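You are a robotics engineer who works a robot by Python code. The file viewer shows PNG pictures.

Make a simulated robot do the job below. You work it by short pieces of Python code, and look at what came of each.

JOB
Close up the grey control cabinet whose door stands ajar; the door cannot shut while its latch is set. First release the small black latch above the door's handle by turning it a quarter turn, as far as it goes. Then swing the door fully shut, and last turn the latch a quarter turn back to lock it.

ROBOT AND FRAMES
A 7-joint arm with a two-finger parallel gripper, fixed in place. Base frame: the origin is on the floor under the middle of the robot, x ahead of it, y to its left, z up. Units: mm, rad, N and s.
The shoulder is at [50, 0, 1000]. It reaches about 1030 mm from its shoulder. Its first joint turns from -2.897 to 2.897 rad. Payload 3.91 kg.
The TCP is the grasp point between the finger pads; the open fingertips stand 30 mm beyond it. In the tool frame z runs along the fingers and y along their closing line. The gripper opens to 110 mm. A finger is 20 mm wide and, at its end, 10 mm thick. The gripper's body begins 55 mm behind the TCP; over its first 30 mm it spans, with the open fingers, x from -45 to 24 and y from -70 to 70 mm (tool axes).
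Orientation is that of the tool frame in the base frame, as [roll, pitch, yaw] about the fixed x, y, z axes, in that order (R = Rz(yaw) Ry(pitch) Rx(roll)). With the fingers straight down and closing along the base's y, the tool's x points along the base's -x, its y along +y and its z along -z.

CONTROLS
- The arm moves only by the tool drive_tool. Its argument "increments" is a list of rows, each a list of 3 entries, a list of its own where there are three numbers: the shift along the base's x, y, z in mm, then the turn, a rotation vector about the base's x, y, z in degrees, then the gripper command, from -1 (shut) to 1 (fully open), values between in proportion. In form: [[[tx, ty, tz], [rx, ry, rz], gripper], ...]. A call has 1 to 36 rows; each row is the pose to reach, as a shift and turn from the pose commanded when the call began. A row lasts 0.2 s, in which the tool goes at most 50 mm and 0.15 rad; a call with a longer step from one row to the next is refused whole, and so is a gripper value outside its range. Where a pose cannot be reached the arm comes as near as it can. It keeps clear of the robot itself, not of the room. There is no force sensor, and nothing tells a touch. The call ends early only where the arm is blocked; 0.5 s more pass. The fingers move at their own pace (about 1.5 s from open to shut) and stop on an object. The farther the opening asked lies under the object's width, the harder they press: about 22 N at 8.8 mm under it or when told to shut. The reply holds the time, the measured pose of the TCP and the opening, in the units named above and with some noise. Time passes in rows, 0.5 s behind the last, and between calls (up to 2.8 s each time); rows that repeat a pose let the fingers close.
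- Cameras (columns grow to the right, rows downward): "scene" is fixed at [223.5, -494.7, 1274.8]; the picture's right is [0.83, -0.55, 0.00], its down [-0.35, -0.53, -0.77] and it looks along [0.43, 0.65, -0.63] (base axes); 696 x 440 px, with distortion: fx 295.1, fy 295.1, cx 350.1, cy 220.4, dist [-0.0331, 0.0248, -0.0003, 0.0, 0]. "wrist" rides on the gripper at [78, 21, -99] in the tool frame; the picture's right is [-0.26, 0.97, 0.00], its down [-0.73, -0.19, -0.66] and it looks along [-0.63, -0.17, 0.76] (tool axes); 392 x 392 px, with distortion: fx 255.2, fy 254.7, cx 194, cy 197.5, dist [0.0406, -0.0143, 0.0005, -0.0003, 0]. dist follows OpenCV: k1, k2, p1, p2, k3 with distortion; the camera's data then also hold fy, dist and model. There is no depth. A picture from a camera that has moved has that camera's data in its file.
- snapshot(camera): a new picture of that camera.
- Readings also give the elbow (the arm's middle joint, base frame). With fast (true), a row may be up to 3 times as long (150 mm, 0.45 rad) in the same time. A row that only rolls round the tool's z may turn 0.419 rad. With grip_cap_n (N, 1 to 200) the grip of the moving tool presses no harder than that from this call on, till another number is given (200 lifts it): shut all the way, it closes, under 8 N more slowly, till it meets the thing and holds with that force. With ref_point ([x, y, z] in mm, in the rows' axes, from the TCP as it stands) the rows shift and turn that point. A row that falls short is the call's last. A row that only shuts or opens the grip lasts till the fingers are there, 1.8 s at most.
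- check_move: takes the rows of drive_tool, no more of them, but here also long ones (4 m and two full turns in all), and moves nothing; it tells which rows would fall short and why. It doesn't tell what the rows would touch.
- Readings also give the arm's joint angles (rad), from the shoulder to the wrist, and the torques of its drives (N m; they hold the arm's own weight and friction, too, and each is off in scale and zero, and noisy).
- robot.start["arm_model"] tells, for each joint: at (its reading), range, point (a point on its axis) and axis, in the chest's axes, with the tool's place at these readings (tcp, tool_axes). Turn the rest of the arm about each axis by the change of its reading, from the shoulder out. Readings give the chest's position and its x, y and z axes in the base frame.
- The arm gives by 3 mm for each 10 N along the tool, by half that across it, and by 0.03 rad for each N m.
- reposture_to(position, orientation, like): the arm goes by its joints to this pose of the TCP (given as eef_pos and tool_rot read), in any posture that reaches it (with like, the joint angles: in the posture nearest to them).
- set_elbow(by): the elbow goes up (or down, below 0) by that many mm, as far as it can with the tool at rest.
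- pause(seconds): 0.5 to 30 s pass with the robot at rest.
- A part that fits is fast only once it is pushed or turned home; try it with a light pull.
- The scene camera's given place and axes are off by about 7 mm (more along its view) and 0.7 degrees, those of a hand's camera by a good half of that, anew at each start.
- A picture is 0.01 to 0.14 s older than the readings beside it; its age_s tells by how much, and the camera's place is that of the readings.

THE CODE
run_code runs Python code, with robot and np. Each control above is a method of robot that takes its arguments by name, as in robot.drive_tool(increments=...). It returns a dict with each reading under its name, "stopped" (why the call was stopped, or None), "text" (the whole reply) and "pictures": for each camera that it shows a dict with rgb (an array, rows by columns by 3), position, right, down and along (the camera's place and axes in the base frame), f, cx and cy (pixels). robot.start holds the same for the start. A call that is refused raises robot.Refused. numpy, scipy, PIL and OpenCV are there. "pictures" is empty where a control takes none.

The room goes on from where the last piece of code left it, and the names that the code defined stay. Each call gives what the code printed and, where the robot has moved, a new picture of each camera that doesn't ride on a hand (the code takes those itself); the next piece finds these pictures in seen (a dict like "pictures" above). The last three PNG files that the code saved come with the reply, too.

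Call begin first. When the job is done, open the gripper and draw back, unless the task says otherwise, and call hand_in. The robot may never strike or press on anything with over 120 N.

Request:
begin()

```text
The code runs in /workdir/runs/start0.
time_s: 0.0
eef_pos: [337.8, 414.0, 1029.2]
tool_rot: [3.14, 0.001, 3.141]
grip_width: 110.2
joint angles: [-0.962, 0.241, 0.0, 1.85, 0.0, 1.051, 0.962]
joint torques: [-0.39, -26.01, -1.15, -8.32, 0.21, -0.12, -0.07]
elbow: [129.2, 115.1, 1397.3]
chest position: [0.6, -0.1, 998.5]
chest axes: [[1.0, 0.0, 0.0], [0.0, 1.0, -0.0001], [0.0, 0.0001, 1.0]]
at 0 s; pictures: scene
```

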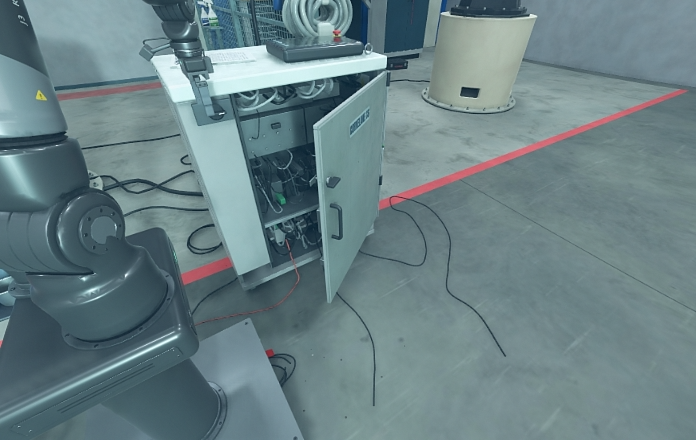

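```python
from PIL import Image
import cv2
s=robot.start
print(s.keys())
for k,v in s.items():
    if k not in('pictures',): print(k,v)
p=s['pictures']['scene']
print({k:v for k,v in p.items() if k!='rgb'})
im=Image.fromarray(p['rgb'])
im.crop((230,40,430,320)).resize((1000,1400),Image.BICUBIC).save('a.png')
w=robot.snapshot(camera='wrist')
pw=w['pictures']['wrist']
print({k:v for k,v in pw.items() if k!='rgb'})
Image.fromarray(pw['rgb']).resize((784,784),Image.BICUBIC).save('w.png')
```

```text
dict_keys(['stopped', 'text', 'time_s', 'eef_pos', 'tool_rot', 'grip_width', 'joint angles', 'joint torques', 'elbow', 'chest position', 'chest axes', 'pictures', 'arm_model'])
stopped None
text time_s: 0.0
eef_pos: [337.8, 414.0, 1029.2]
tool_rot: [3.14, 0.001, 3.141]
grip_width: 110.2
joint angles: [-0.962, 0.241, 0.0, 1.85, 0.0, 1.051, 0.962]
joint torques: [-0.39, -26.01, -1.15, -8.32, 0.21, -0.12, -0.07]
elbow: [129.2, 115.1, 1397.3]
chest position: [0.6, -0.1, 998.5]
chest axes: [[1.0, 0.0, 0.0], [0.0, 1.0, -0.0001], [0.0, 0.0001, 1.0]]
time_s 0.0
eef_pos [337.8, 414.0, 1029.2]
tool_rot [3.14, 0.001, 3.141]
grip_width 110.2
joint angles [-0.962, 0.241, 0.0, 1.85, 0.0, 1.051, 0.962]
joint torques [-0.39, -26.01, -1.15, -8.32, 0.21, -0.12, -0.07]
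elbow [129.2, 115.1, 1397.3]
chest position [0.6, -0.1, 998.5]
chest axes [[1.0, 0.0, 0.0], [0.0, 1.0, -0.0001], [0.0, 0.0001, 1.0]]
arm_model {'at': [-0.96203, 0.2412, 0.00052, 1.84935, -0.00017, 1.05121, 0.96237], 'range': [[-2.86234, 2.86234], [-1.46608, 2.05949], [-2.56563, 2.56563], [0.03491, 2.56563], [-2.86234, 2.86234], [-2.00713, 2.00713], [-3.00197, 3.00197]], 'point': [[50.0, -0.1, -179.8], [50.0, -0.1, 0.2], [67.2, 24.6, 122.6], [129.3, 113.7, 398.6], [204.0, 221.0, 369.5], [339.0, 414.8, 234.4], [339.0, 414.8, 164.4]], 'axis': [[0.0, 0.0001, -1.0], [-0.8203, 0.5719, 0.0], [0.1365, 0.1958, 0.9711], [-0.8206, 0.5715, 0.0001], [0.4961, 0.7123, -0.4965], [-0.8206, 0.5715, 0.0], [0.0001, 0.0, -1.0]], 'slides': [False, False, False, False, False, False, False], 'tcp': [339.0, 414.8, 29.4], 'tool_axes': [[-1.0, -0.0001, -0.0001], [-0.0001, 1.0, 0.0], [0.0001, 0.0, -1.0]]}
{'position': array([ 223.5, -494.7, 1274.8]), 'right': array([ 0.8328, -0.5536,  0.    ]), 'down': array([-0.35  , -0.5264, -0.7748]), 'along': array([ 0.429 ,  0.6453, -0.6321]), 'f': 295.1, 'cx': 350.1, 'cy': 220.4, 'fy': 295.1, 'dist': array([-0.0331,  0.0248, -0.0003,  0.    ,  0.    ]), 'model': 'radial', 'age_s': 0.083}
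{'position': array([ 259.3,  437.3, 1128.8]), 'right': array([2.566e-01, 9.665e-01, 8.000e-04]), 'down': array([ 0.7296, -0.1942,  0.6557]), 'along': array([ 0.6338, -0.1678, -0.755 ]), 'f': 255.2, 'cx': 194.0, 'cy': 197.5, 'fy': 254.7, 'dist': array([ 0.0406, -0.0143,  0.0005, -0.0003,  0.    ]), 'model': 'radial', 'age_s': 0.072}
at 0 s; pictures: a.png, w.png
```

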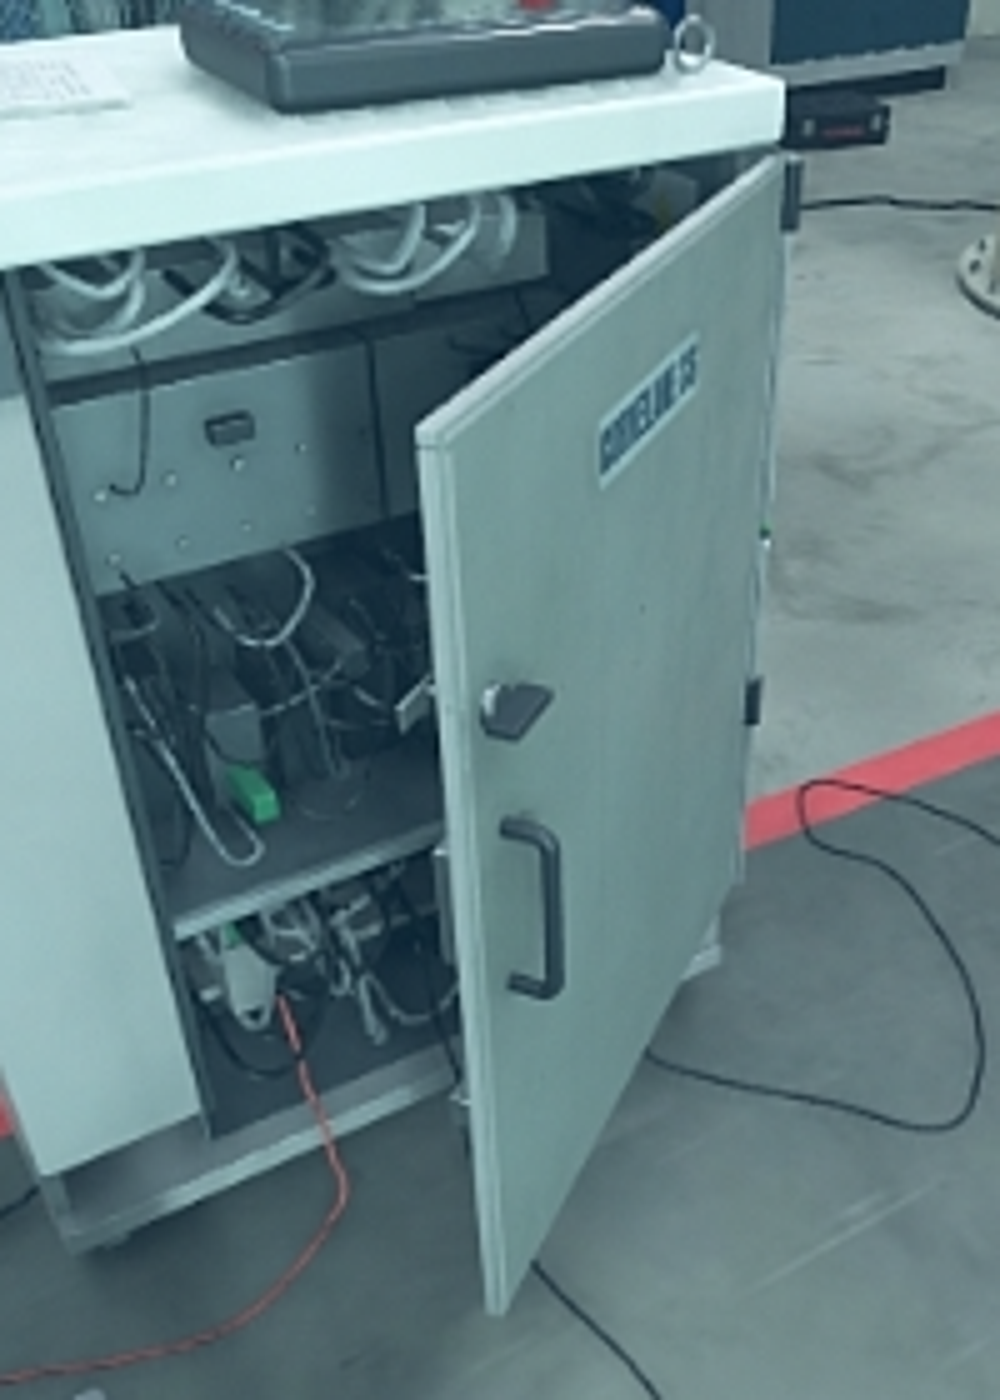

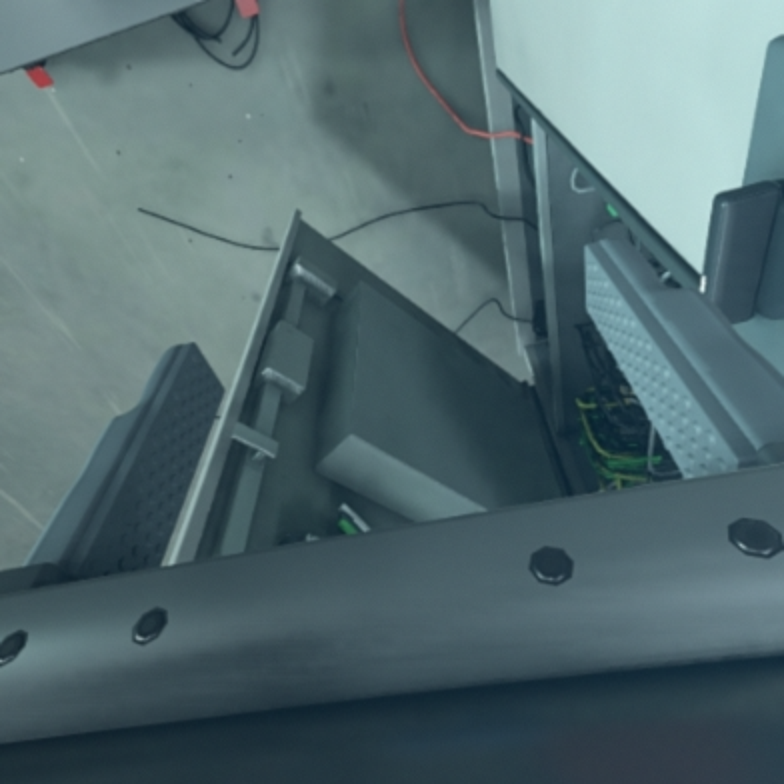

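```python
from scipy.spatial.transform import Rotation as Rot
np.set_printoptions(precision=3,suppress=True)
def ray(p,u,v):
    K=np.array([[p['f'],0,p['cx']],[0,p['fy'],p['cy']],[0,0,1.]])
    n=cv2.undistortPoints(np.array([[[u,v]]],float),K,np.array(p['dist'],float))[0,0]
    d=n[0]*np.array(p['right'])+n[1]*np.array(p['down'])+np.array(p['along'])
    return np.array(p['position'],float),d/np.linalg.norm(d)
def proj(p,X):
    X=np.atleast_2d(np.array(X,float))-p['position']
    Rm=np.array([p['right'],p['down'],p['along']])
    c=X@Rm.T
    K=np.array([[p['f'],0,p['cx']],[0,p['fy'],p['cy']],[0,0,1.]])
    return cv2.projectPoints(c,np.zeros(3),np.zeros(3),K,np.array(p['dist'],float))[0][:,0]
def tri(*rs):
    A=np.zeros((3,3));b=np.zeros(3)
    for o,d in rs:
        M=np.eye(3)-np.outer(d,d);A+=M;b+=M@o
    X=np.linalg.solve(A,b)
    return X,[round(float(np.linalg.norm(np.cross(X-o,d))),1) for o,d in rs]
def onz(r,z):
    o,d=r;return o+d*(z-o[2])/d[2]
def onplane(r,P,n):
    o,d=r;return o+d*((np.array(P)-o)@n)/(d@n)
sc=p
def S(x,y): return ray(sc,230+x/5-.4,40+y/5-.4)
def W(x,y): return ray(pw,x/2-.25,y/2-.25)
print('door bottom corner',tri(S(495,1312),W(298,211)))
print('frame bottom left',tri(S(210,1135),W(513,92)))
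print('latch cam tip',tri(S(400,720),W(272,450)))
print('red cable',tri(S(300,1065),W(515,135)))
B,_=tri(S(495,1312),W(298,211))
for nm,r in dict(top=S(430,435),latch=S(520,705),h1=S(510,825),h2=S(515,985)).items():
    o,d=r
    t=((B[:2]-o[:2])@d[:2])/(d[:2]@d[:2]);print(nm,o+d*t)
for z in (850,900,950):
    print(z,onz(S(430,435),z),onz(S(785,155),z),onz(S(5,275),z))
```

```text
door bottom corner (array([564.606, 187.133, 204.489]), [1.4, 1.4])
frame bottom left (array([474.342, 593.531, 125.218]), [19.0, 19.0])
latch cam tip (array([566.419, 237.361, 786.791]), [13.8, 13.8])
red cable (array([555.477, 585.557, 169.027]), [6.6, 6.6])
top [566.854 185.999 976.32 ]
latch [602.854 165.144 808.999]
h1 [594.861 170.236 720.271]
h2 [593.176 171.275 582.756]
850 [712.165 474.077 850.   ] [1503.841 1026.334  850.   ] [ 563.417 1064.054  850.   ]
900 [654.648 360.05  900.   ] [1353.142  847.305  900.   ] [523.408 880.585 900.   ]
950 [597.131 246.023 950.   ] [1202.442  668.275  950.   ] [483.399 697.116 950.   ]
at 0 s; pictures: none, as the robot has not moved
```

```python
print('hinge top',onz(S(785,155),976),'hinge bottom wrist',onz(W(527,383),204), 'frame', onz(S(5,275),976))
am=robot.start['arm_model']
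q0=np.array(am['at']);PT=np.array(am['point']);AX=np.array(am['axis']);AX=AX/np.linalg.norm(AX,axis=1)[:,None]
RNG=np.array(am['range']);CH=np.array([0.,0,1000])
def fk(q,full=False):
    Rm=np.eye(3);t=np.zeros(3);pts=[]
    for i in range(7):
        pts.append(Rm@PT[i]+t+CH)
        Ri=Rot.from_rotvec(AX[i]*(q[i]-q0[i])).as_matrix()
        t=t+Rm@(PT[i]-Ri@PT[i]);Rm=Rm@Ri
    P=Rm@np.array(am['tcp'])+t+CH;Rt=Rm@np.array(am['tool_axes']).T
    return (P,Rt,np.array(pts)) if full else (P,Rt)
from scipy.optimize import least_squares
def ik(P,Rt,qi,w=0.02):
    def f(q):
        a,b=fk(q)
        return np.r_[(a-P)/100,Rot.from_matrix(b@Rt.T).as_rotvec()*3,w*(q-qi)]
    r=least_squares(f,np.clip(qi,RNG[:,0]+1e-3,RNG[:,1]-1e-3),bounds=(RNG[:,0],RNG[:,1]))
    a,b=fk(r.x)
    return r.x,np.linalg.norm(a-P),np.linalg.norm(Rot.from_matrix(b@Rt.T).as_rotvec())
def toolR(z,x):
    z=np.array(z,float);z/=np.linalg.norm(z);x=np.array(x,float);x=x-z*(x@z);x/=np.linalg.norm(x)
    return np.column_stack([x,np.cross(z,x),z])
n=np.array([0.57,-0.82,0]);L=np.array([600,165,809.])
rng=np.random.default_rng(0)
for nm,xd in dict(up=[0,0,1],right=[.82,.57,0],left=[-.82,-.57,0],down=[0,0,-1]).items():
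    Rt=toolR(-n,xd);print(nm)
    for k in range(8):
        qi=rng.uniform(RNG[:,0],RNG[:,1])*0.5
        q,e,er=ik(L,Rt,qi)
        if e<2 and er<.02: print(q,fk(q,True)[2][3])
```

```text
hinge top [1124.079  575.18   976.   ] hinge bottom wrist [1081.538  555.509  204.   ] frame [462.594 601.712 976.   ]
up
[ 0.468  1.392  0.791  1.332 -2.68  -1.554 -2.252] [ 435.983 -163.644 1047.645]
[ 0.29   1.266  0.464  1.332 -2.412 -1.68  -2.438] [ 449.164 -100.696 1092.542]
[0.38  1.318 0.623 1.332 0.606 1.614 0.787] [ 443.728 -132.424 1074.012]
[ 0.459  1.383  0.773  1.332 -2.663 -1.56  -2.264] [ 436.938 -160.39  1050.867]
[ 0.282  1.262  0.451  1.332 -2.402 -1.686 -2.444] [ 449.555  -97.89  1093.851]
[ 0.129  1.213  0.198  1.332 -2.224 -1.803 -2.554] [ 454.664  -44.721 1110.797]
[0.382 1.32  0.627 1.332 0.603 1.613 0.79 ] [ 443.54  -133.281 1073.472]
right
[-0.111  1.212 -0.185  1.332 -1.975 -2.007 -1.108] [ 455.207   37.812 1111.292]
[0.246 1.247 0.39  1.332 0.784 1.713 2.24 ] [ 451.142  -85.3   1099.213]
[0.375 1.315 0.613 1.332 0.614 1.618 2.353] [ 444.081 -130.613 1075.339]
[ 0.395  1.329  0.651  1.332 -2.558 -1.603 -0.768] [ 442.569 -137.836 1070.186]
left
[ 0.192  1.228  0.3    1.332  0.848  1.755 -0.942] [ 453.079  -66.356 1105.622]
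[ 0.226  1.239  0.357  1.332  0.808  1.728 -0.917] [ 451.929  -78.284 1101.776]
[ 0.098  1.208  0.149  1.332 -2.191 -1.828  2.14 ] [ 455.216  -34.073 1112.542]
down
[ 0.036  1.203  0.049  1.332 -2.126 -1.879  0.534] [ 455.885  -12.626 1114.544]
[ 0.594  1.563  1.086  1.332  0.176  1.484 -2.041] [ 417.791 -206.2    984.856]
[ 0.645  1.683  1.256  1.332 -0.004  1.472 -1.904] [ 405.132 -219.959  940.819]
[ 0.004  1.202 -0.001  1.332 -2.093 -1.906  0.517] [ 456.011   -1.832 1114.767]
[ 0.051  1.203  0.074  1.332 -2.142 -1.866  0.542] [ 455.767  -18.071 1114.235]
[-0.111  1.212 -0.186  1.332 -1.974 -2.007  0.462] [ 455.197   37.834 1111.322]
[-0.007  1.202 -0.019  1.332 -2.081 -1.915  0.511] [ 456.015    2.116 1114.744]
at 0 s; pictures: none, as the robot has not moved
```

```python
last=robot.start
def pose(r=None):
    r=r or last
    return np.array(r['eef_pos'],float),Rot.from_euler('xyz',r['tool_rot']).as_matrix()
cmdP,cmdR=pose();G=1.0
def show(r):
    print('t',r['time_s'],'pos',r['eef_pos'],'rot',r['tool_rot'],'w',r['grip_width'],'stopped',r['stopped'])
    print('  q',r['joint angles'],'tau',r['joint torques'],'elbow',r['elbow'])
def rows_to(P,Rt,g,step=30,astep=0.1,P0=None,R0=None):
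    P0=cmdP if P0 is None else P0;R0=cmdR if R0 is None else R0
    dp=np.array(P,float)-P0;rv=Rot.from_matrix(Rt@R0.T).as_rotvec()
    N=int(max(1,np.ceil(np.linalg.norm(dp)/step),np.ceil(np.linalg.norm(rv)/astep)))
    return [(P0+dp*k/N,Rot.from_rotvec(rv*k/N).as_matrix()@R0,g) for k in range(1,N+1)]
def inc(ps):
    return [[(P-cmdP).tolist(),np.degrees(Rot.from_matrix(Rt@cmdR.T).as_rotvec()).tolist(),float(g)] for P,Rt,g in ps]
def run(ps,quiet=False,**kw):
    global cmdP,cmdR,last,G
    for i in range(0,len(ps),36):
        ch=ps[i:i+36]
        r=robot.drive_tool(increments=inc(ch),**kw);last=r
        if r['stopped']:
            print(r['text']);cmdP,cmdR=pose(r);return r
        cmdP,cmdR,G=ch[-1][0].copy(),ch[-1][1].copy(),ch[-1][2]
    if not quiet:
        show(r);P,Rt=pose(r);print('  err',P-cmdP,np.degrees(Rot.from_matrix(Rt@cmdR.T).as_rotvec()))
    return r
def go(P,Rt=None,g=None,step=30,astep=0.1,**kw):
    return run(rows_to(P,cmdR if Rt is None else Rt,G if g is None else g,step,astep),**kw)
def snap(cam='wrist',fn=None,sc=2,box=None):
    p=robot.snapshot(camera=cam)['pictures'][cam]
    if fn:
        im=Image.fromarray(p['rgb'])
        if box: im=im.crop(box)
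        im.resize((im.width*sc,im.height*sc),Image.BICUBIC).save(fn)
    return p
go([345,330,1090]);
go([560,-60,1050]);
Rl=toolR(-n,[-.82,-.57,0])
ps=rows_to(L+n*170+[0,0,60],Rl,1)
print(robot.check_move(increments=inc(ps))['text'])
```

```text
t 1.4 pos [345.5, 331.2, 1089.6] rot [3.138, 0.001, 3.141] w 110.2 stopped None
  q [-0.878, 0.049, -0.038, 1.929, 0.003, 1.162, 0.838] tau [-0.91, -18.8, -1.1, -8.67, 0.19, 0.0, -0.03] elbow [87.7, 42.8, 1417.1]
  err [ 0.5  1.2 -0.4] [ 0.115 -0.     0.   ]
t 4.7 pos [561.6, -59.7, 1051.5] rot [3.138, -0.001, 3.141] w 110.2 stopped None
  q [-0.284, 0.269, -0.476, 1.789, 0.138, 1.119, -0.239] tau [-1.09, -26.06, -2.88, -7.98, 0.18, -0.07, -0.04] elbow [193.7, 23.4, 1396.5]
  err [1.6 0.3 1.5] [ 0.115  0.115 -0.   ]
every row is in reach
at 5 s; pictures: scene
```

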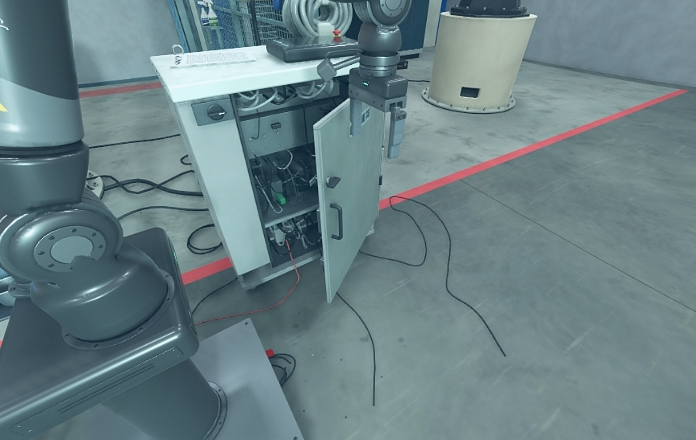

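```python
run(ps)
v1=snap('wrist','w.png',3)
```

```text
t 8.7 pos [698.0, 26.5, 868.3] rot [1.575, -0.003, -2.529] w 110.2 stopped None
  q [0.435, 1.459, 0.738, 0.768, 0.503, 2.019, -0.496] tau [-0.52, -49.85, 5.64, -5.74, 1.01, 0.4, -0.1] elbow [442.2, -155.6, 1018.0]
  err [ 1.1  0.9 -0.7] [-0.296  0.003  0.295]
at 9 s; pictures: scene, w.png
```

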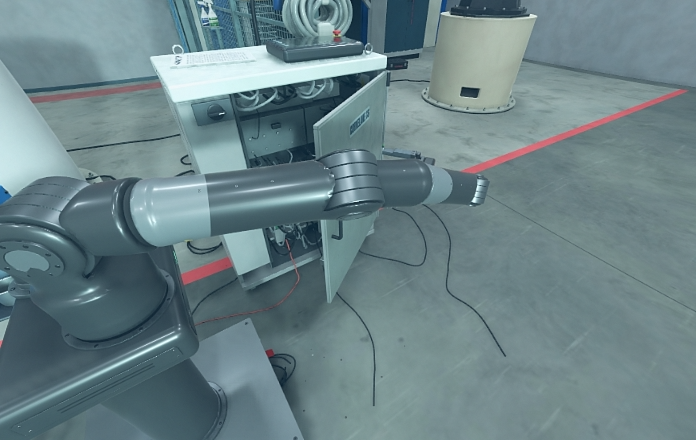

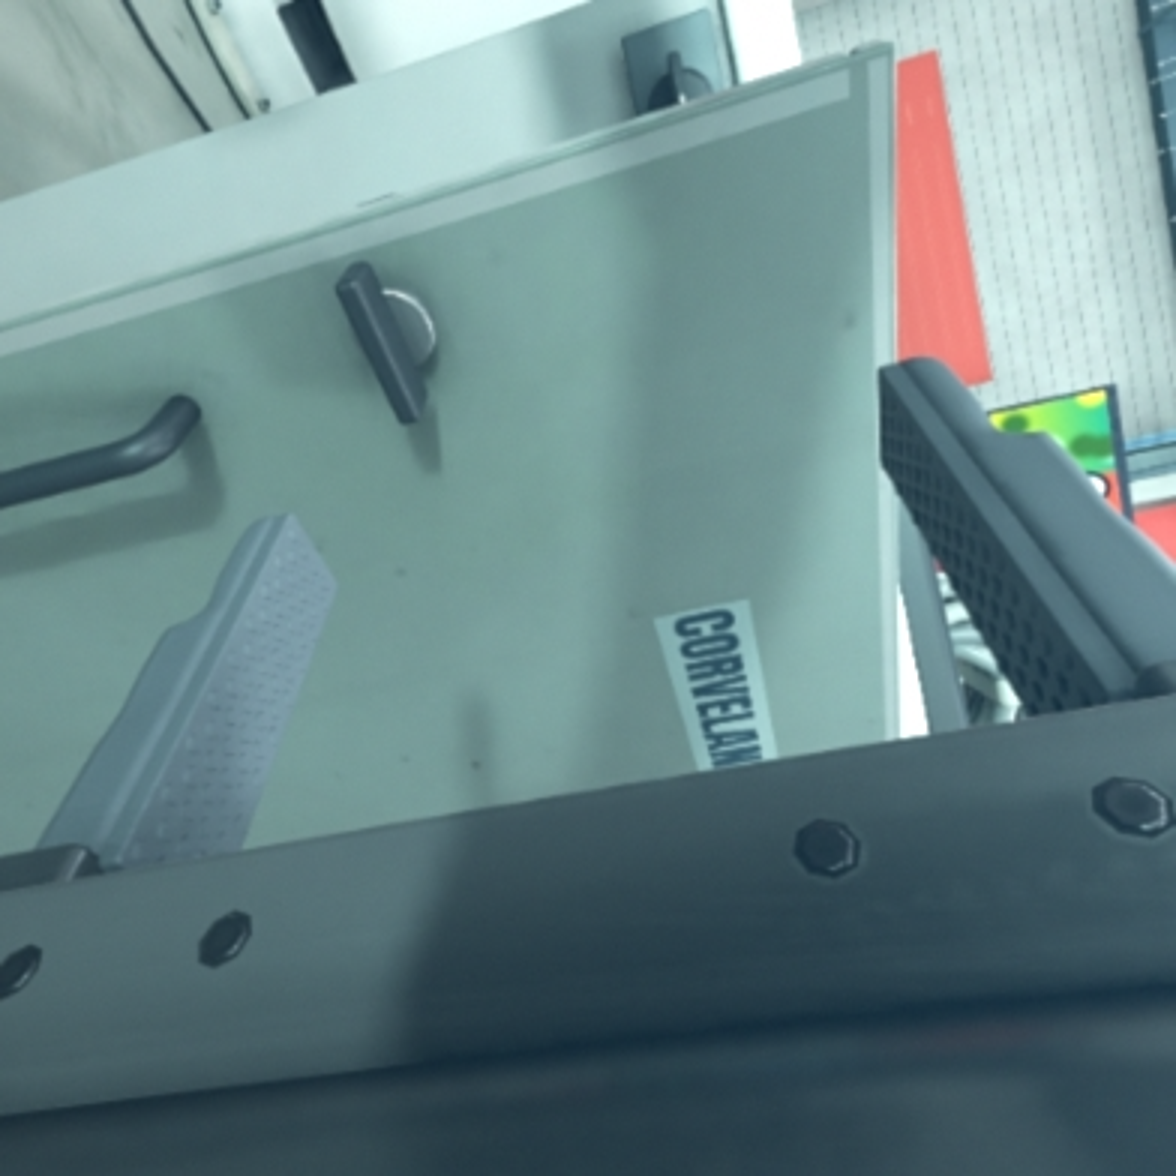

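```python
Image.fromarray(v1['rgb']).resize((1176,1176),Image.BICUBIC).save('v1.png')
go(L+n*110+[0,0,-20])
v2=snap('wrist','v2.png',3)
go(L+n*110+[0,0,40]+np.array([-.82,-.57,0])*50)
v3=snap('wrist','v3.png',3)
```

```text
t 10.1 pos [663.9, 76.5, 788.2] rot [1.572, 0.0, -2.532] w 110.2 stopped None
  q [0.428, 1.503, 0.705, 0.942, 0.457, 1.848, -0.639] tau [0.03, -47.95, 6.47, -4.82, 0.87, 0.45, -0.02] elbow [444.0, -153.6, 997.3]
  err [ 1.2  1.7 -0.8] [-0.057 -0.039  0.123]
t 11.0 pos [620.8, 47.2, 848.9] rot [1.574, -0.002, -2.533] w 110.2 stopped None
  q [0.574, 1.333, 0.742, 1.23, 0.449, 1.782, -0.656] tau [-1.04, -43.5, 7.81, -4.89, 0.9, 0.48, -0.05] elbow [416.6, -203.7, 1068.9]
  err [-0.9  0.9 -0.1] [-0.216 -0.011  0.066]
at 11 s; pictures: scene, v1.png, v2.png, v3.png
```

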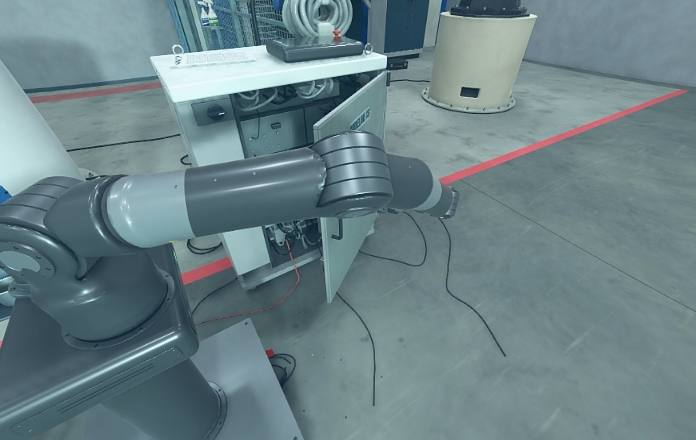

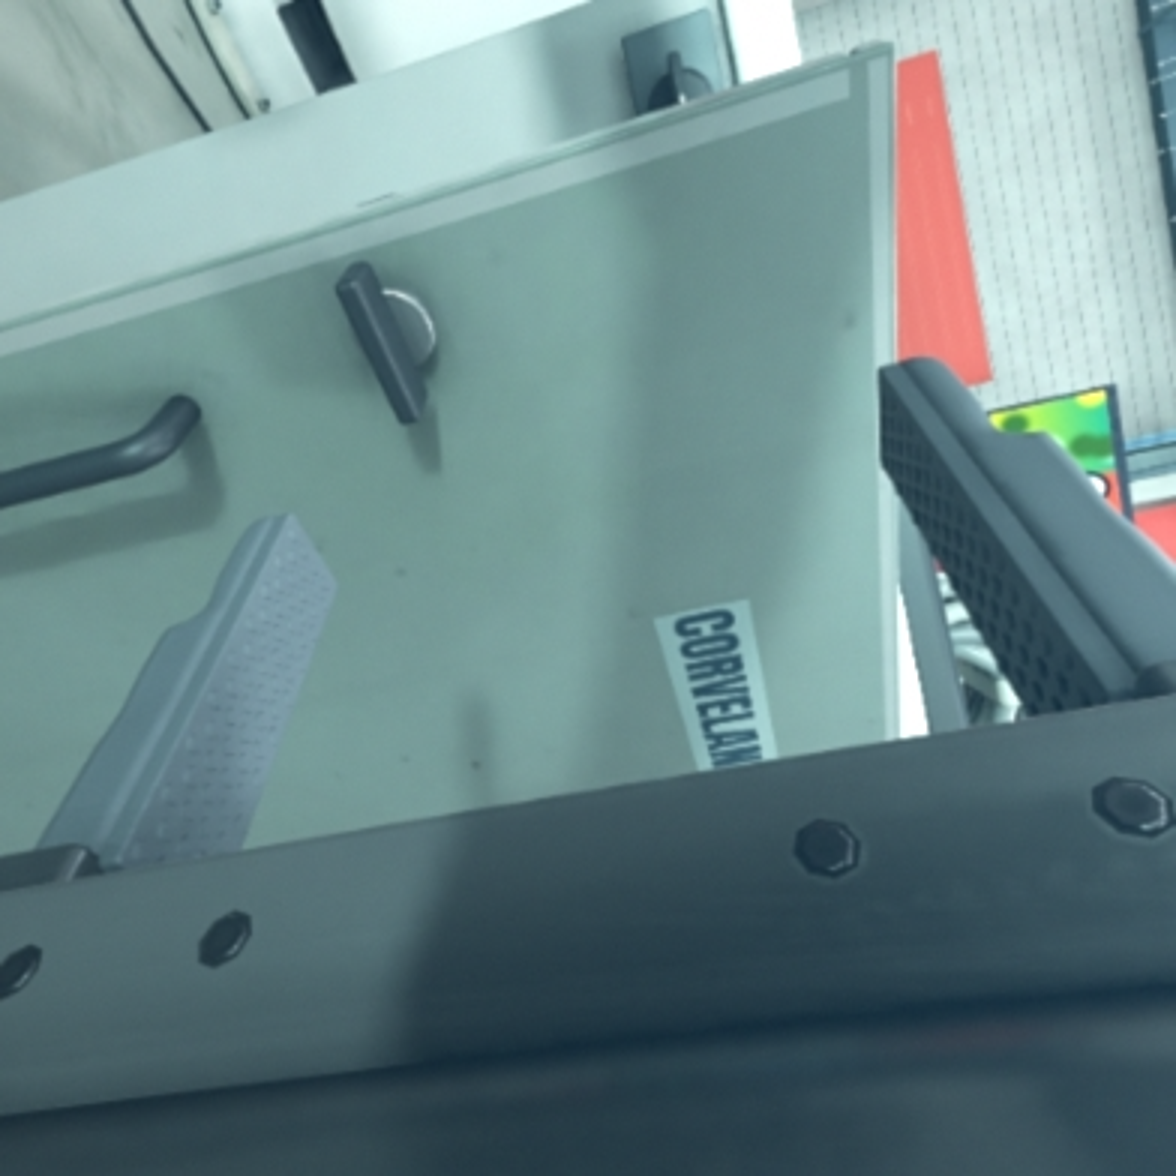

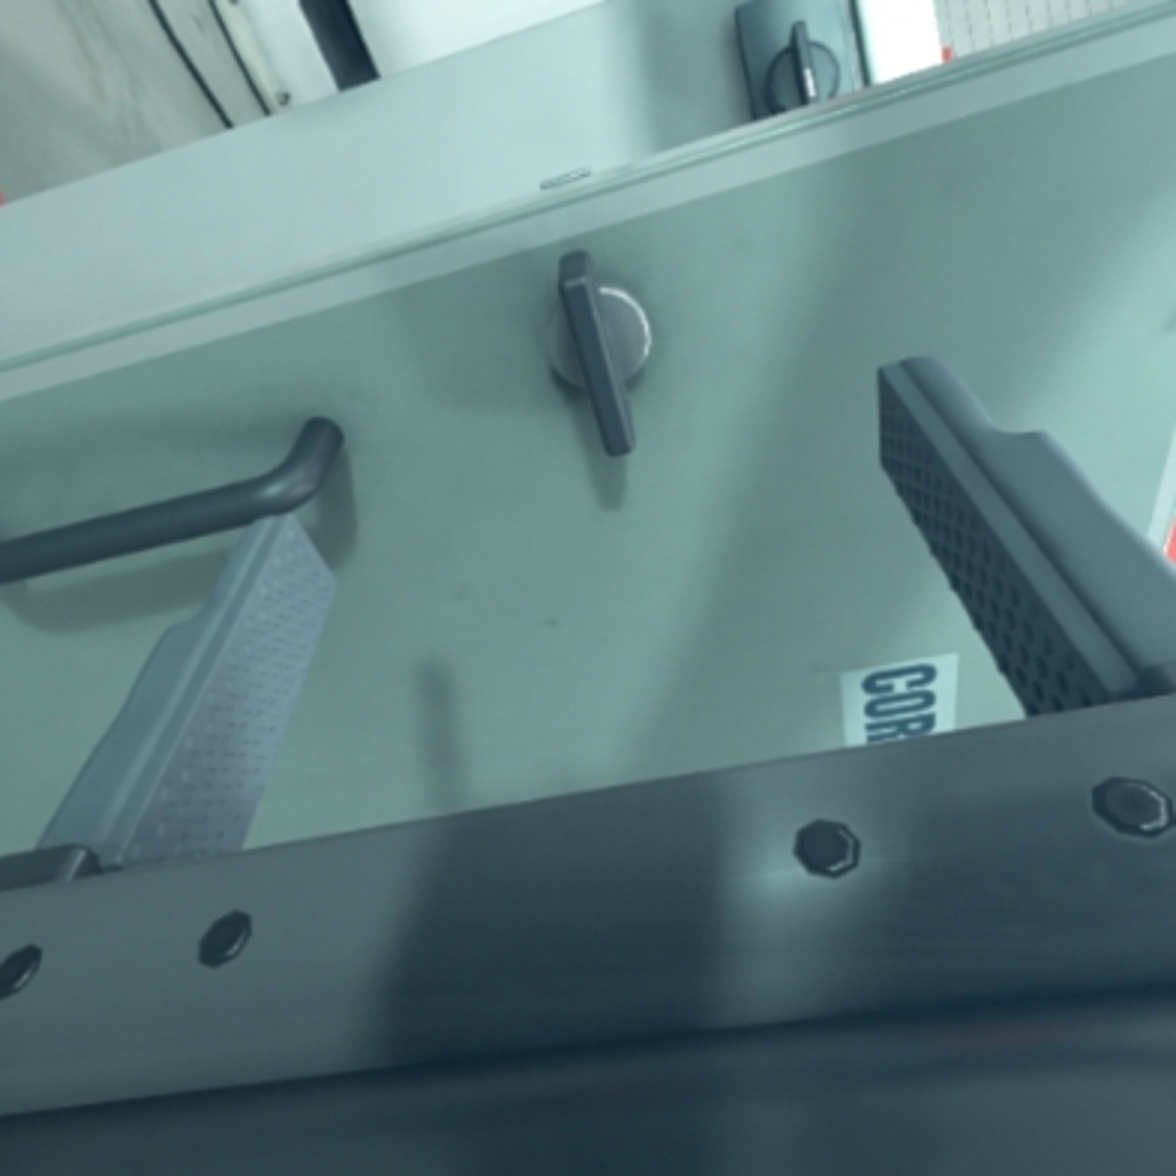

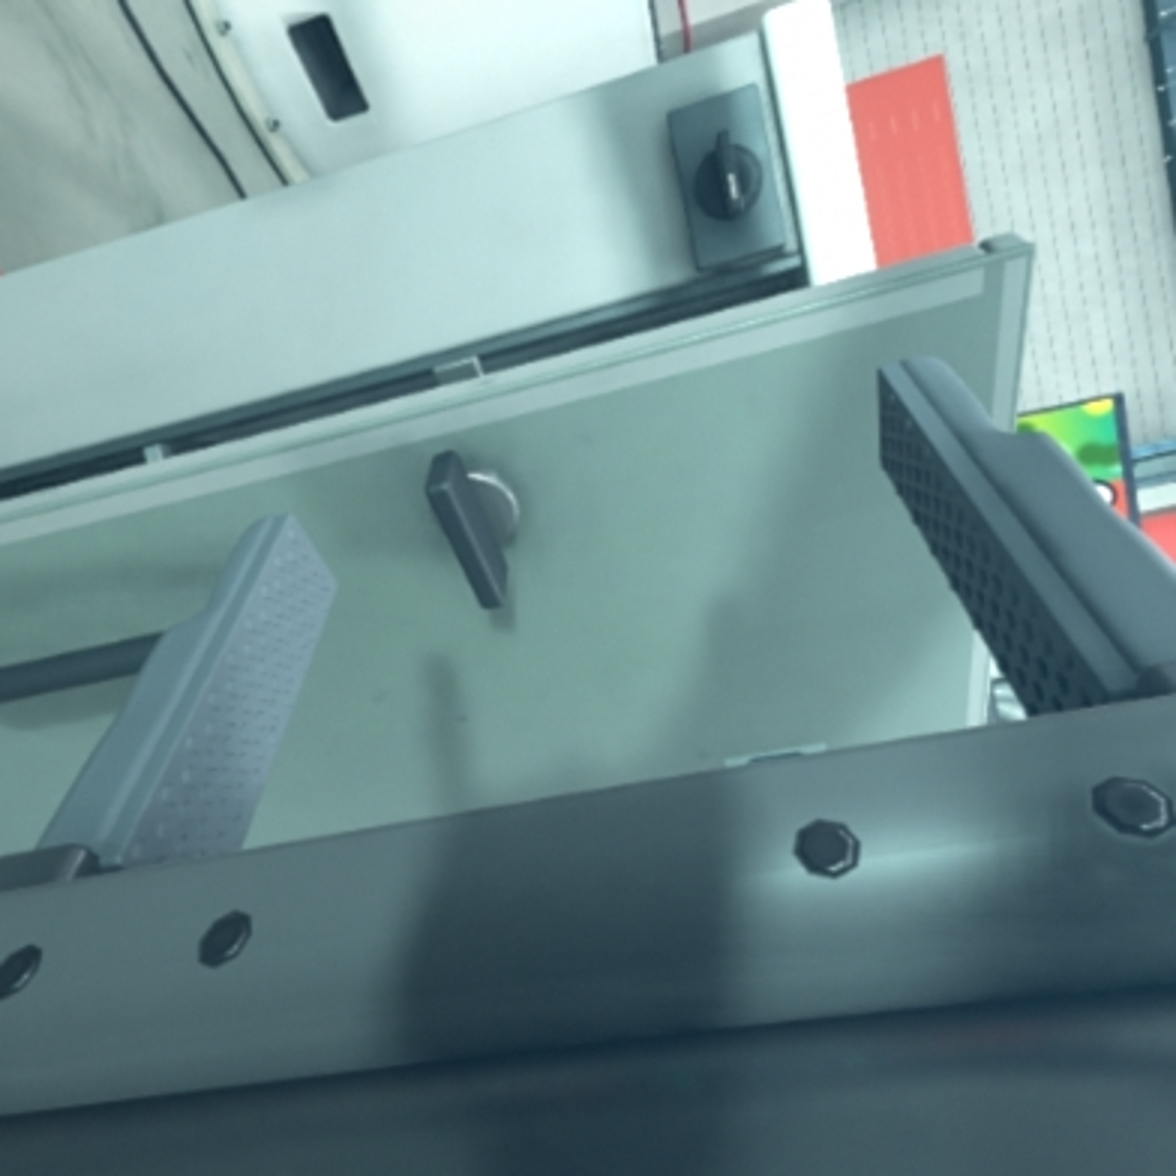

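```python
def V(p,x,y,s=3): return ray(p,(x+.5)/s-.5,(y+.5)/s-.5)
F=dict(
 wingL=[(v1,346,287),(v2,574,283),(v3,437,490)],
 wingR=[(v1,407,419),(v2,619,451),(v3,491,604)],
 base=[(v1,396,329),(v2,600,338),(v3,479,510)],
 spot=[(v1,400,571),(v2,551,622),(v3,462,718)],
 spot2=[(v1,495,258),(v2,738,243),(v3,586,438)],
 labTL=[(v1,749,600),(v2,957,654),(v3,824,745)],
 labBL=[(v1,655,618),(v2,840,673),(v3,725,762)],
 corner=[(v1,892,43),(v3,1033,245)],
 handle=[(v1,184,410),(v2,324,433)],
 cam=[(v1,377,198),(v2,566,179),(v3,456,366)],
 switch=[(v1,672,52),(v2,798,22),(v3,722,132)],
 swTL=[(v1,709,9),(v3,755,84)],
 swBL=[(v1,621,39),(v2,735,10),(v3,668,113)],
)
X={}
for k,l in F.items():
    X[k],e=tri(*[V(*a) for a in l]);print(k,X[k],e)
Ru=toolR(-n,[0,0,1])
go(L+n*100+[0,0,0],Ru,astep=0.14)
v4=snap('wrist','v4.png',3)
```

```text
wingL [594.201 156.988 789.282] [1.2, 1.2, 0.4]
wingR [635.81  187.205 788.958] [1.0, 0.6, 0.5]
base [601.104 192.867 790.504] [0.7, 1.2, 0.9]
spot [692.524 264.633 739.269] [0.7, 0.6, 0.5]
spot2 [585.797 190.376 834.974] [1.7, 1.3, 0.4]
labTL [744.71  299.546 904.369] [0.4, 0.7, 0.4]
labBL [744.638 298.444 855.514] [0.3, 1.3, 1.1]
corner [563.759 175.486 975.864] [0.9, 0.9]
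handle [606.738 203.101 689.307] [1.6, 1.6]
cam [545.484 211.148 788.95 ] [0.3, 0.9, 1.0]
switch [363.615 519.54  933.354] [1.3, 0.8, 1.5]
swTL [319.44  563.657 969.023] [0.5, 0.5]
swBL [327.785 548.411 899.978] [1.8, 0.3, 2.0]
t 13.8 pos [657.6, 83.9, 808.5] rot [-2.243, -1.568, 1.28] w 110.2 stopped None
  q [0.302, 1.367, 0.386, 1.018, 0.73, 1.913, 0.789] tau [0.03, -48.3, 4.08, -6.06, 0.88, 0.52, -0.14] elbow [456.9, -110.7, 1051.2]
  err [ 0.6  0.9 -0.5] [-0.153  0.046  0.02 ]
at 14 s; pictures: scene, v4.png
```

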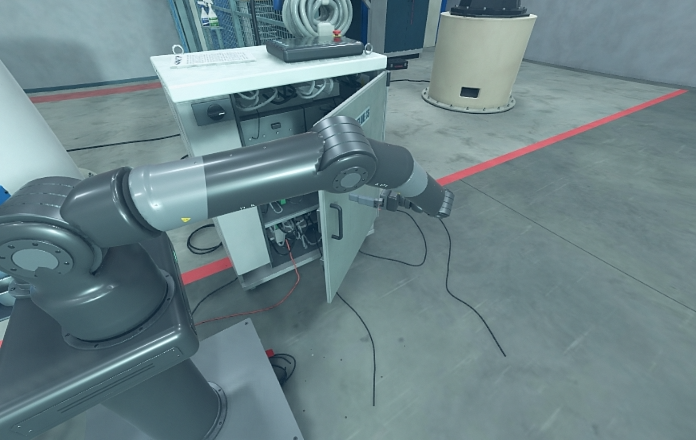

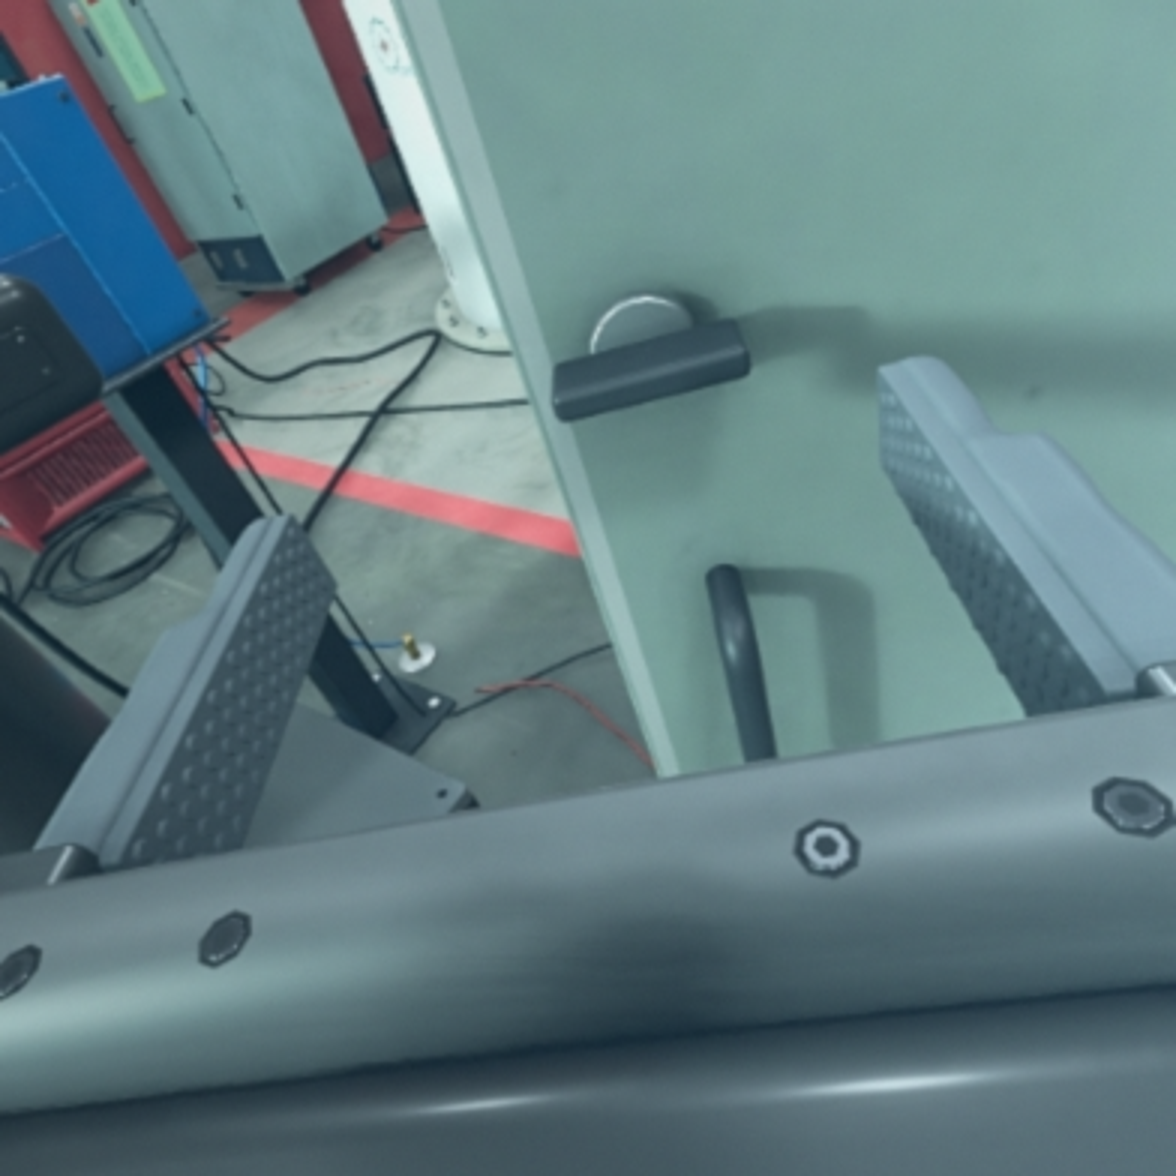

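```python
F['wingL'].append((v4,558,412));F['wingR'].append((v4,747,364));F['spot'].append((v4,1033,391));F['spot2'].append((v4,555,187));F['handle'].append((v4,723,578))
for k in ['wingL','wingR','spot','spot2','handle','base']:
    print(k,'pred',(proj(v4,X[k])[0]+.5)*3-.5, F[k][-1][1:])
    X[k],e=tri(*[V(*a) for a in F[k]]);print('   ',X[k],e)
pts=np.array([X[k] for k in ['corner','spot','spot2','labTL','labBL']])
c=pts.mean(0);u_=np.linalg.svd(pts[:,:2]-c[:2])[2][0];u_*=np.sign(u_[0])
u=np.r_[u_,0];n=np.array([u[1],-u[0],0]);print(u,n,np.degrees(np.arctan2(u[1],u[0])))
for k in X: print(k,(X[k]-X['corner'])@u,(X[k]-c)@n,X[k][2])
Wc=(X['wingL']+X['wingR'])/2
Rl=toolR(-n,-u)
go(Wc+n*60,Rl,g=-0.3,astep=0.14)
v5=snap('wrist','v5.png',3)
```

```text
wingL pred [564.859 419.03 ] (558, 412)
    [594.037 156.305 790.048] [1.8, 1.1, 0.4, 2.0]
wingR pred [749.07 373.15] (747, 364)
    [635.472 188.385 789.207] [1.6, 0.4, 0.3, 1.8]
spot pred [1040.482  400.874] (1033, 391)
    [691.843 264.469 740.113] [1.6, 0.7, 0.8, 2.9]
spot2 pred [563.893 201.445] (555, 187)
    [585.517 190.021 835.965] [2.5, 1.1, 0.6, 3.1]
handle pred [729.197 584.886] (723, 578)
    [605.961 203.042 690.26 ] [2.7, 0.7, 2.4]
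base pred [649.866 353.176] (479, 510)
    [601.104 192.867 790.504] [0.7, 1.2, 0.9]
[0.825 0.565 0.   ] [ 0.565 -0.825  0.   ] 34.40779136860358
wingL 14.141458683056248 32.948076542519935 790.0478999347959
wingR 66.45492455361214 29.894910236398147 789.207358265191
base 40.633016813288435 6.77693707924834 790.5043969158747
spot 155.95660825948923 -1.0232312731940236 740.1130942182199
spot2 26.164807324282418 0.3173627406815633 835.9653131667443
labTL 219.39517509809505 -0.0885647024620509 904.3691422801388
labBL 218.71274963876178 0.7805059949940841 855.5135150988818
corner 0.0 0.013927239980262964 975.8641150715227
handle 50.38972033310135 1.1265026987946387 690.2597450833778
cam 5.07453570893862 -39.73568537142186 788.9498921723006
switch 29.291414473910937 -396.9404422626882 933.353801137678
swTL 17.77521523251954 -458.3016200850355 969.0233919762941
swBL 16.044582932121294 -441.00687664877063 899.9779389840218
t 16.6 pos [650.3, 125.1, 790.3] rot [1.57, 0.002, -2.543] w 38.6 stopped None
  q [0.408, 1.468, 0.717, 1.063, 0.485, 1.733, -0.665] tau [0.07, -47.2, 7.15, -4.6, 1.0, 0.44, -0.04] elbow [447.0, -143.8, 1013.9]
  err [1.641 2.257 0.672] [ 0.102 -0.069 -0.111]
at 17 s; pictures: scene, v5.png
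```

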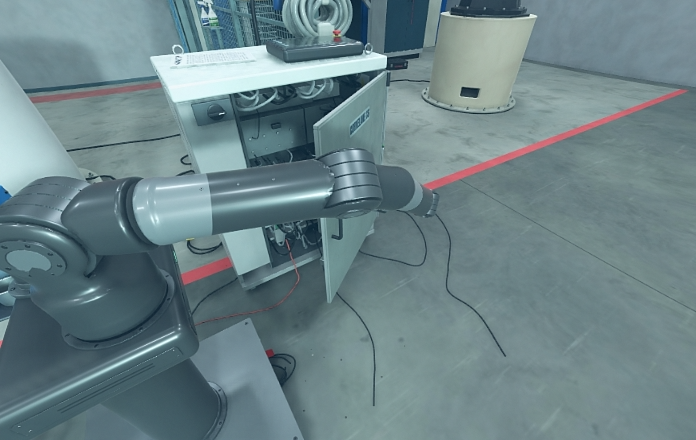

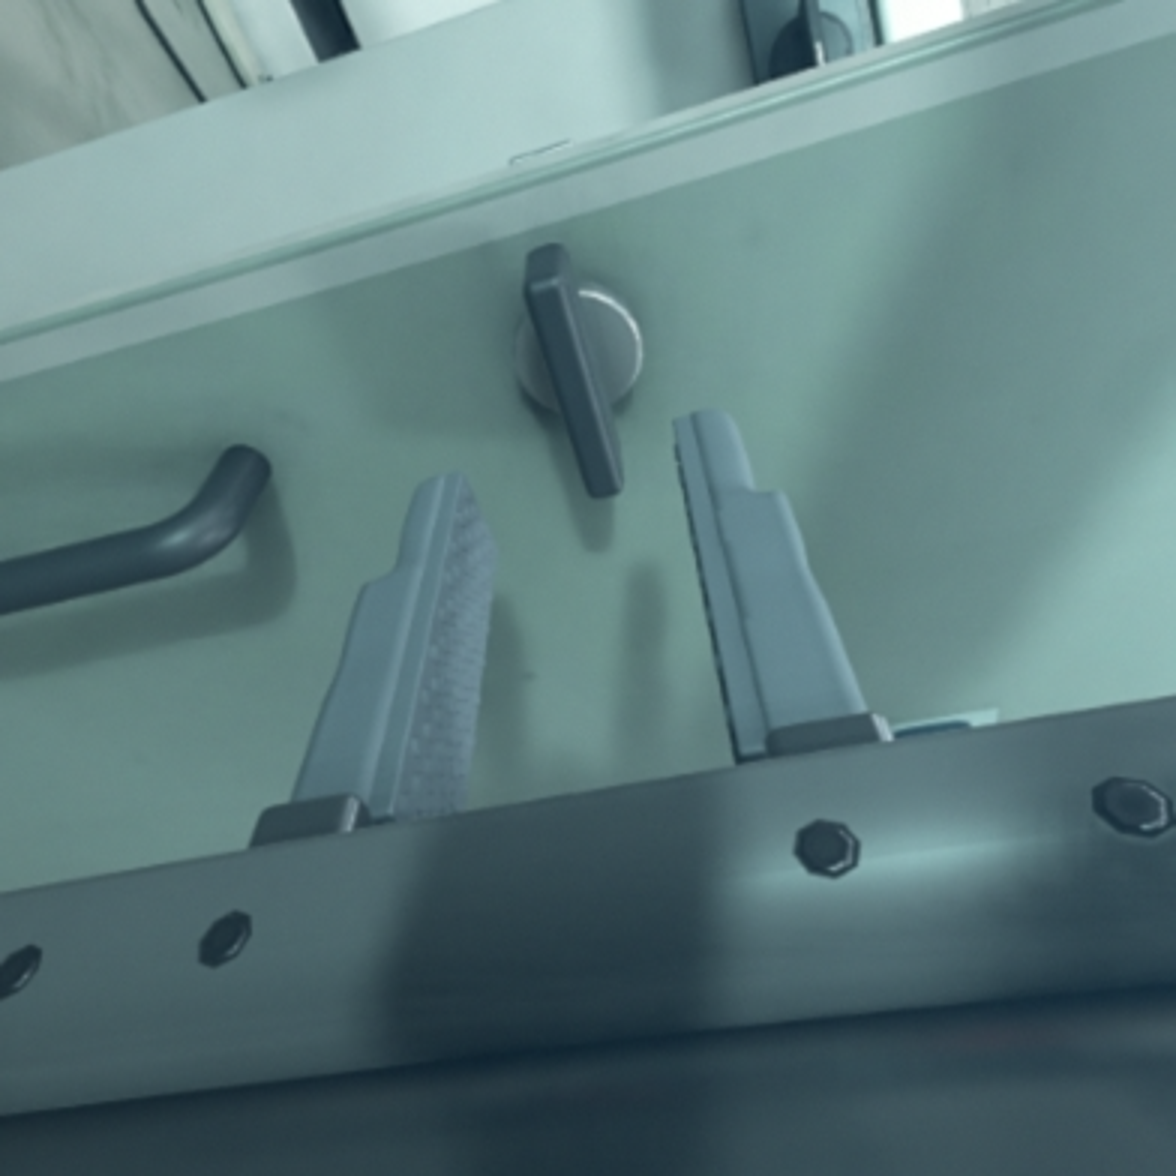

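```python
F['wingL'].append((v5,546,285));F['wingR'].append((v5,605,492));F['spot'].append((v5,530,676));F['spot2'].append((v5,753,236));F['handle'].append((v5,247,462));F['base'].append((v5,579,352));F['labTL'].append((v5,998,709));F['cam'].append((v5,540,152))
# nominal mount from the start
Pst,Rst=pose(robot.start)
Mr=Rst.T@np.array([pw['right'],pw['down'],pw['along']]).T; Mp=Rst.T@(pw['position']-Pst)
P5,R5=pose()
print(Mr,Mp, R5.T@(v5['position']-P5))
Mp=np.array([78,21,-99.])
def fix(p,e):
    q=dict(p);Rc=np.array([p['right'],p['down'],p['along']]).T
    q['position']=np.array(p['position'])+Rc@e[:3]
    Rn=Rc@Rot.from_rotvec(e[3:6]).as_matrix()
    q['right'],q['down'],q['along']=Rn.T
    return q
tc=dict(pw);tc['position']=Mp;tc['right'],tc['down'],tc['along']=Mr.T
tips=[([10,-55.1,30],292,514),([-10,-55.1,30],337,583),([10,55.1,30],878,370),([-10,55.1,30],882,462),([10,-19.3,30],463,474),([-10,-19.3,30],497,550),([10,19.3,30],673,421)]
def px(p,X): return (proj(p,X)[0]+.5)*3-.5
for t in tips: print(t,px(tc,t[0]))
keys=['wingL','wingR','base','spot','spot2','labTL','labBL','corner','handle','cam','switch']
def res(z,wt=1):
    e=z[:6];r=[e[:3]/3,e[3:6]/0.006]
    for i,k in enumerate(keys):
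        for p,x,y in F[k]: r.append((px(fix(p,e),z[6+3*i:9+3*i])-[x,y])/3)
    for t in tips: r.append(wt*(px(fix(tc,e),t[0])-t[1:])/4)
    return np.concatenate(r)
for wt in (0,1):
    sol=least_squares(res,np.r_[np.zeros(6),np.concatenate([X[k] for k in keys])],args=(wt,),x_scale=np.r_[1,1,1,.003,.003,.003,np.ones(3*len(keys))])
    E=sol.x[:6];print(wt,E[:3],np.degrees(E[3:]),np.sqrt(np.mean(sol.fun**2)))
    X2={k:sol.x[6+3*i:9+3*i] for i,k in enumerate(keys)}
    for k in keys: print('  ',k,X2[k],(X2[k]-X['corner'])@u,(X2[k]-c)@n)
    print([ (px(fix(tc,E),t[0])-t[1:]).round(0).tolist() for t in tips])
```

```text
[[-0.256 -0.73  -0.633]
 [ 0.967 -0.193 -0.169]
 [ 0.001 -0.655  0.755]] [ 78.414  23.412 -99.641] [ 80.444  20.44  -98.817]
([10, -55.1, 30], 292, 514) [301.58  492.303]
([-10, -55.1, 30], 337, 583) [347.285 567.695]
([10, 55.1, 30], 878, 370) [872.243 356.679]
([-10, 55.1, 30], 882, 462) [873.657 453.619]
([10, -19.3, 30], 463, 474) [471.428 452.647]
([-10, -19.3, 30], 497, 550) [504.941 533.796]
([10, 19.3, 30], 673, 421) [669.645 405.59 ]
0 [0.557 1.788 1.541] [0.504 0.062 0.643] 0.4249545881880698
   wingL [593.911 157.408 791.26 ] 14.660590946523332 31.96694889229066
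   wingR [635.48  188.922 790.259] 66.76486839154647 29.456318360437464
   base [600.107 195.553 791.639] 41.32741009204239 3.997440107609391
   spot [690.994 265.114 740.937] 155.6201007094392 -2.0346070341443143
   spot2 [585.478 192.087 837.248] 27.299976364757963 -1.4095689049689666
   labTL [744.344 299.585 904.648] 219.1145876503145 -0.327240401321309
   labBL [744.318 300.96  855.761] 219.8706849618309 -1.4764078497767519
   corner [565.107 176.465 978.169] 1.6657088484164595 -0.03180000982713853
   handle [604.525 204.633 691.642] 50.10386907740605 -0.9968724615548704
   cam [544.494 212.625 791.143] 5.092319116442423 -41.512926113886486
   switch [361.518 521.366 939.572] 28.593029133817947 -399.6319027762554
[[2.0, -22.0], [4.0, -14.0], [-10.0, -22.0], [-11.0, -15.0], [2.0, -24.0], [3.0, -18.0], [-9.0, -21.0]]
1 [-0.219 -2.645  5.063] [0.428 0.203 0.693] 0.5510619810797499
   wingL [589.724 162.892 791.045] 14.305303572542499 25.07713504468266
   wingR [631.65  194.697 790.074] 66.86808394003121 22.527454153940234
   base [596.299 200.101 791.631] 40.75622469596583 -1.9071398565337998
   spot [687.773 271.536 740.442] 156.59167048559607 -9.153026691361154
   spot2 [581.338 197.734 837.46 ] 27.07483952484858 -8.40812366979511
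   labTL [740.991 303.537 904.977] 218.58173508015744 -5.483306133649368
   labBL [740.915 304.848 856.059] 219.2598738011063 -6.607620588290749
   corner [561.417 180.505 978.367] 0.9042607812628402 -5.450511309763955
   handle [600.445 210.665 690.726] 50.146241430340076 -8.279749826198557
   cam [540.674 217.152 791.217] 4.498683447899707 -47.406361072532626
   switch [358.407 525.841 940.527] 28.554944423846266 -405.08191893605186
[[-3.0, -2.0], [1.0, 5.0], [0.0, -4.0], [-2.0, 3.0], [1.0, -5.0], [3.0, 2.0], [-4.0, -2.0]]
at 17 s; pictures: none, as the robot has not moved
```

```python
E=np.r_[0.557,1.788,1.541,np.radians([0.504,0.062,0.643])]
A0=X['corner']+u*40.7; A0=A0-n*((A0-c)@n); A0[2]=790.8   # latch axis on door plane
print(A0)
go(A0+n*60,step=15,quiet=True)
go(A0+n*42,step=6)
robot.pause(seconds=0.5)
v6=snap('wrist','v6.png',3)
```

```text
[597.33  198.496 790.8  ]
t 18.6 pos [621.6, 163.9, 790.7] rot [1.569, 0.0, -2.542] w 38.6 stopped None
  q [0.405, 1.428, 0.73, 1.213, 0.503, 1.614, -0.696] tau [0.71, -45.65, 7.73, -4.19, 1.0, 0.48, -0.04] elbow [447.0, -140.4, 1032.1]
  err [ 0.537  0.055 -0.1  ] [ 0.085  0.058 -0.054]
at 19 s; pictures: scene, v6.png
```

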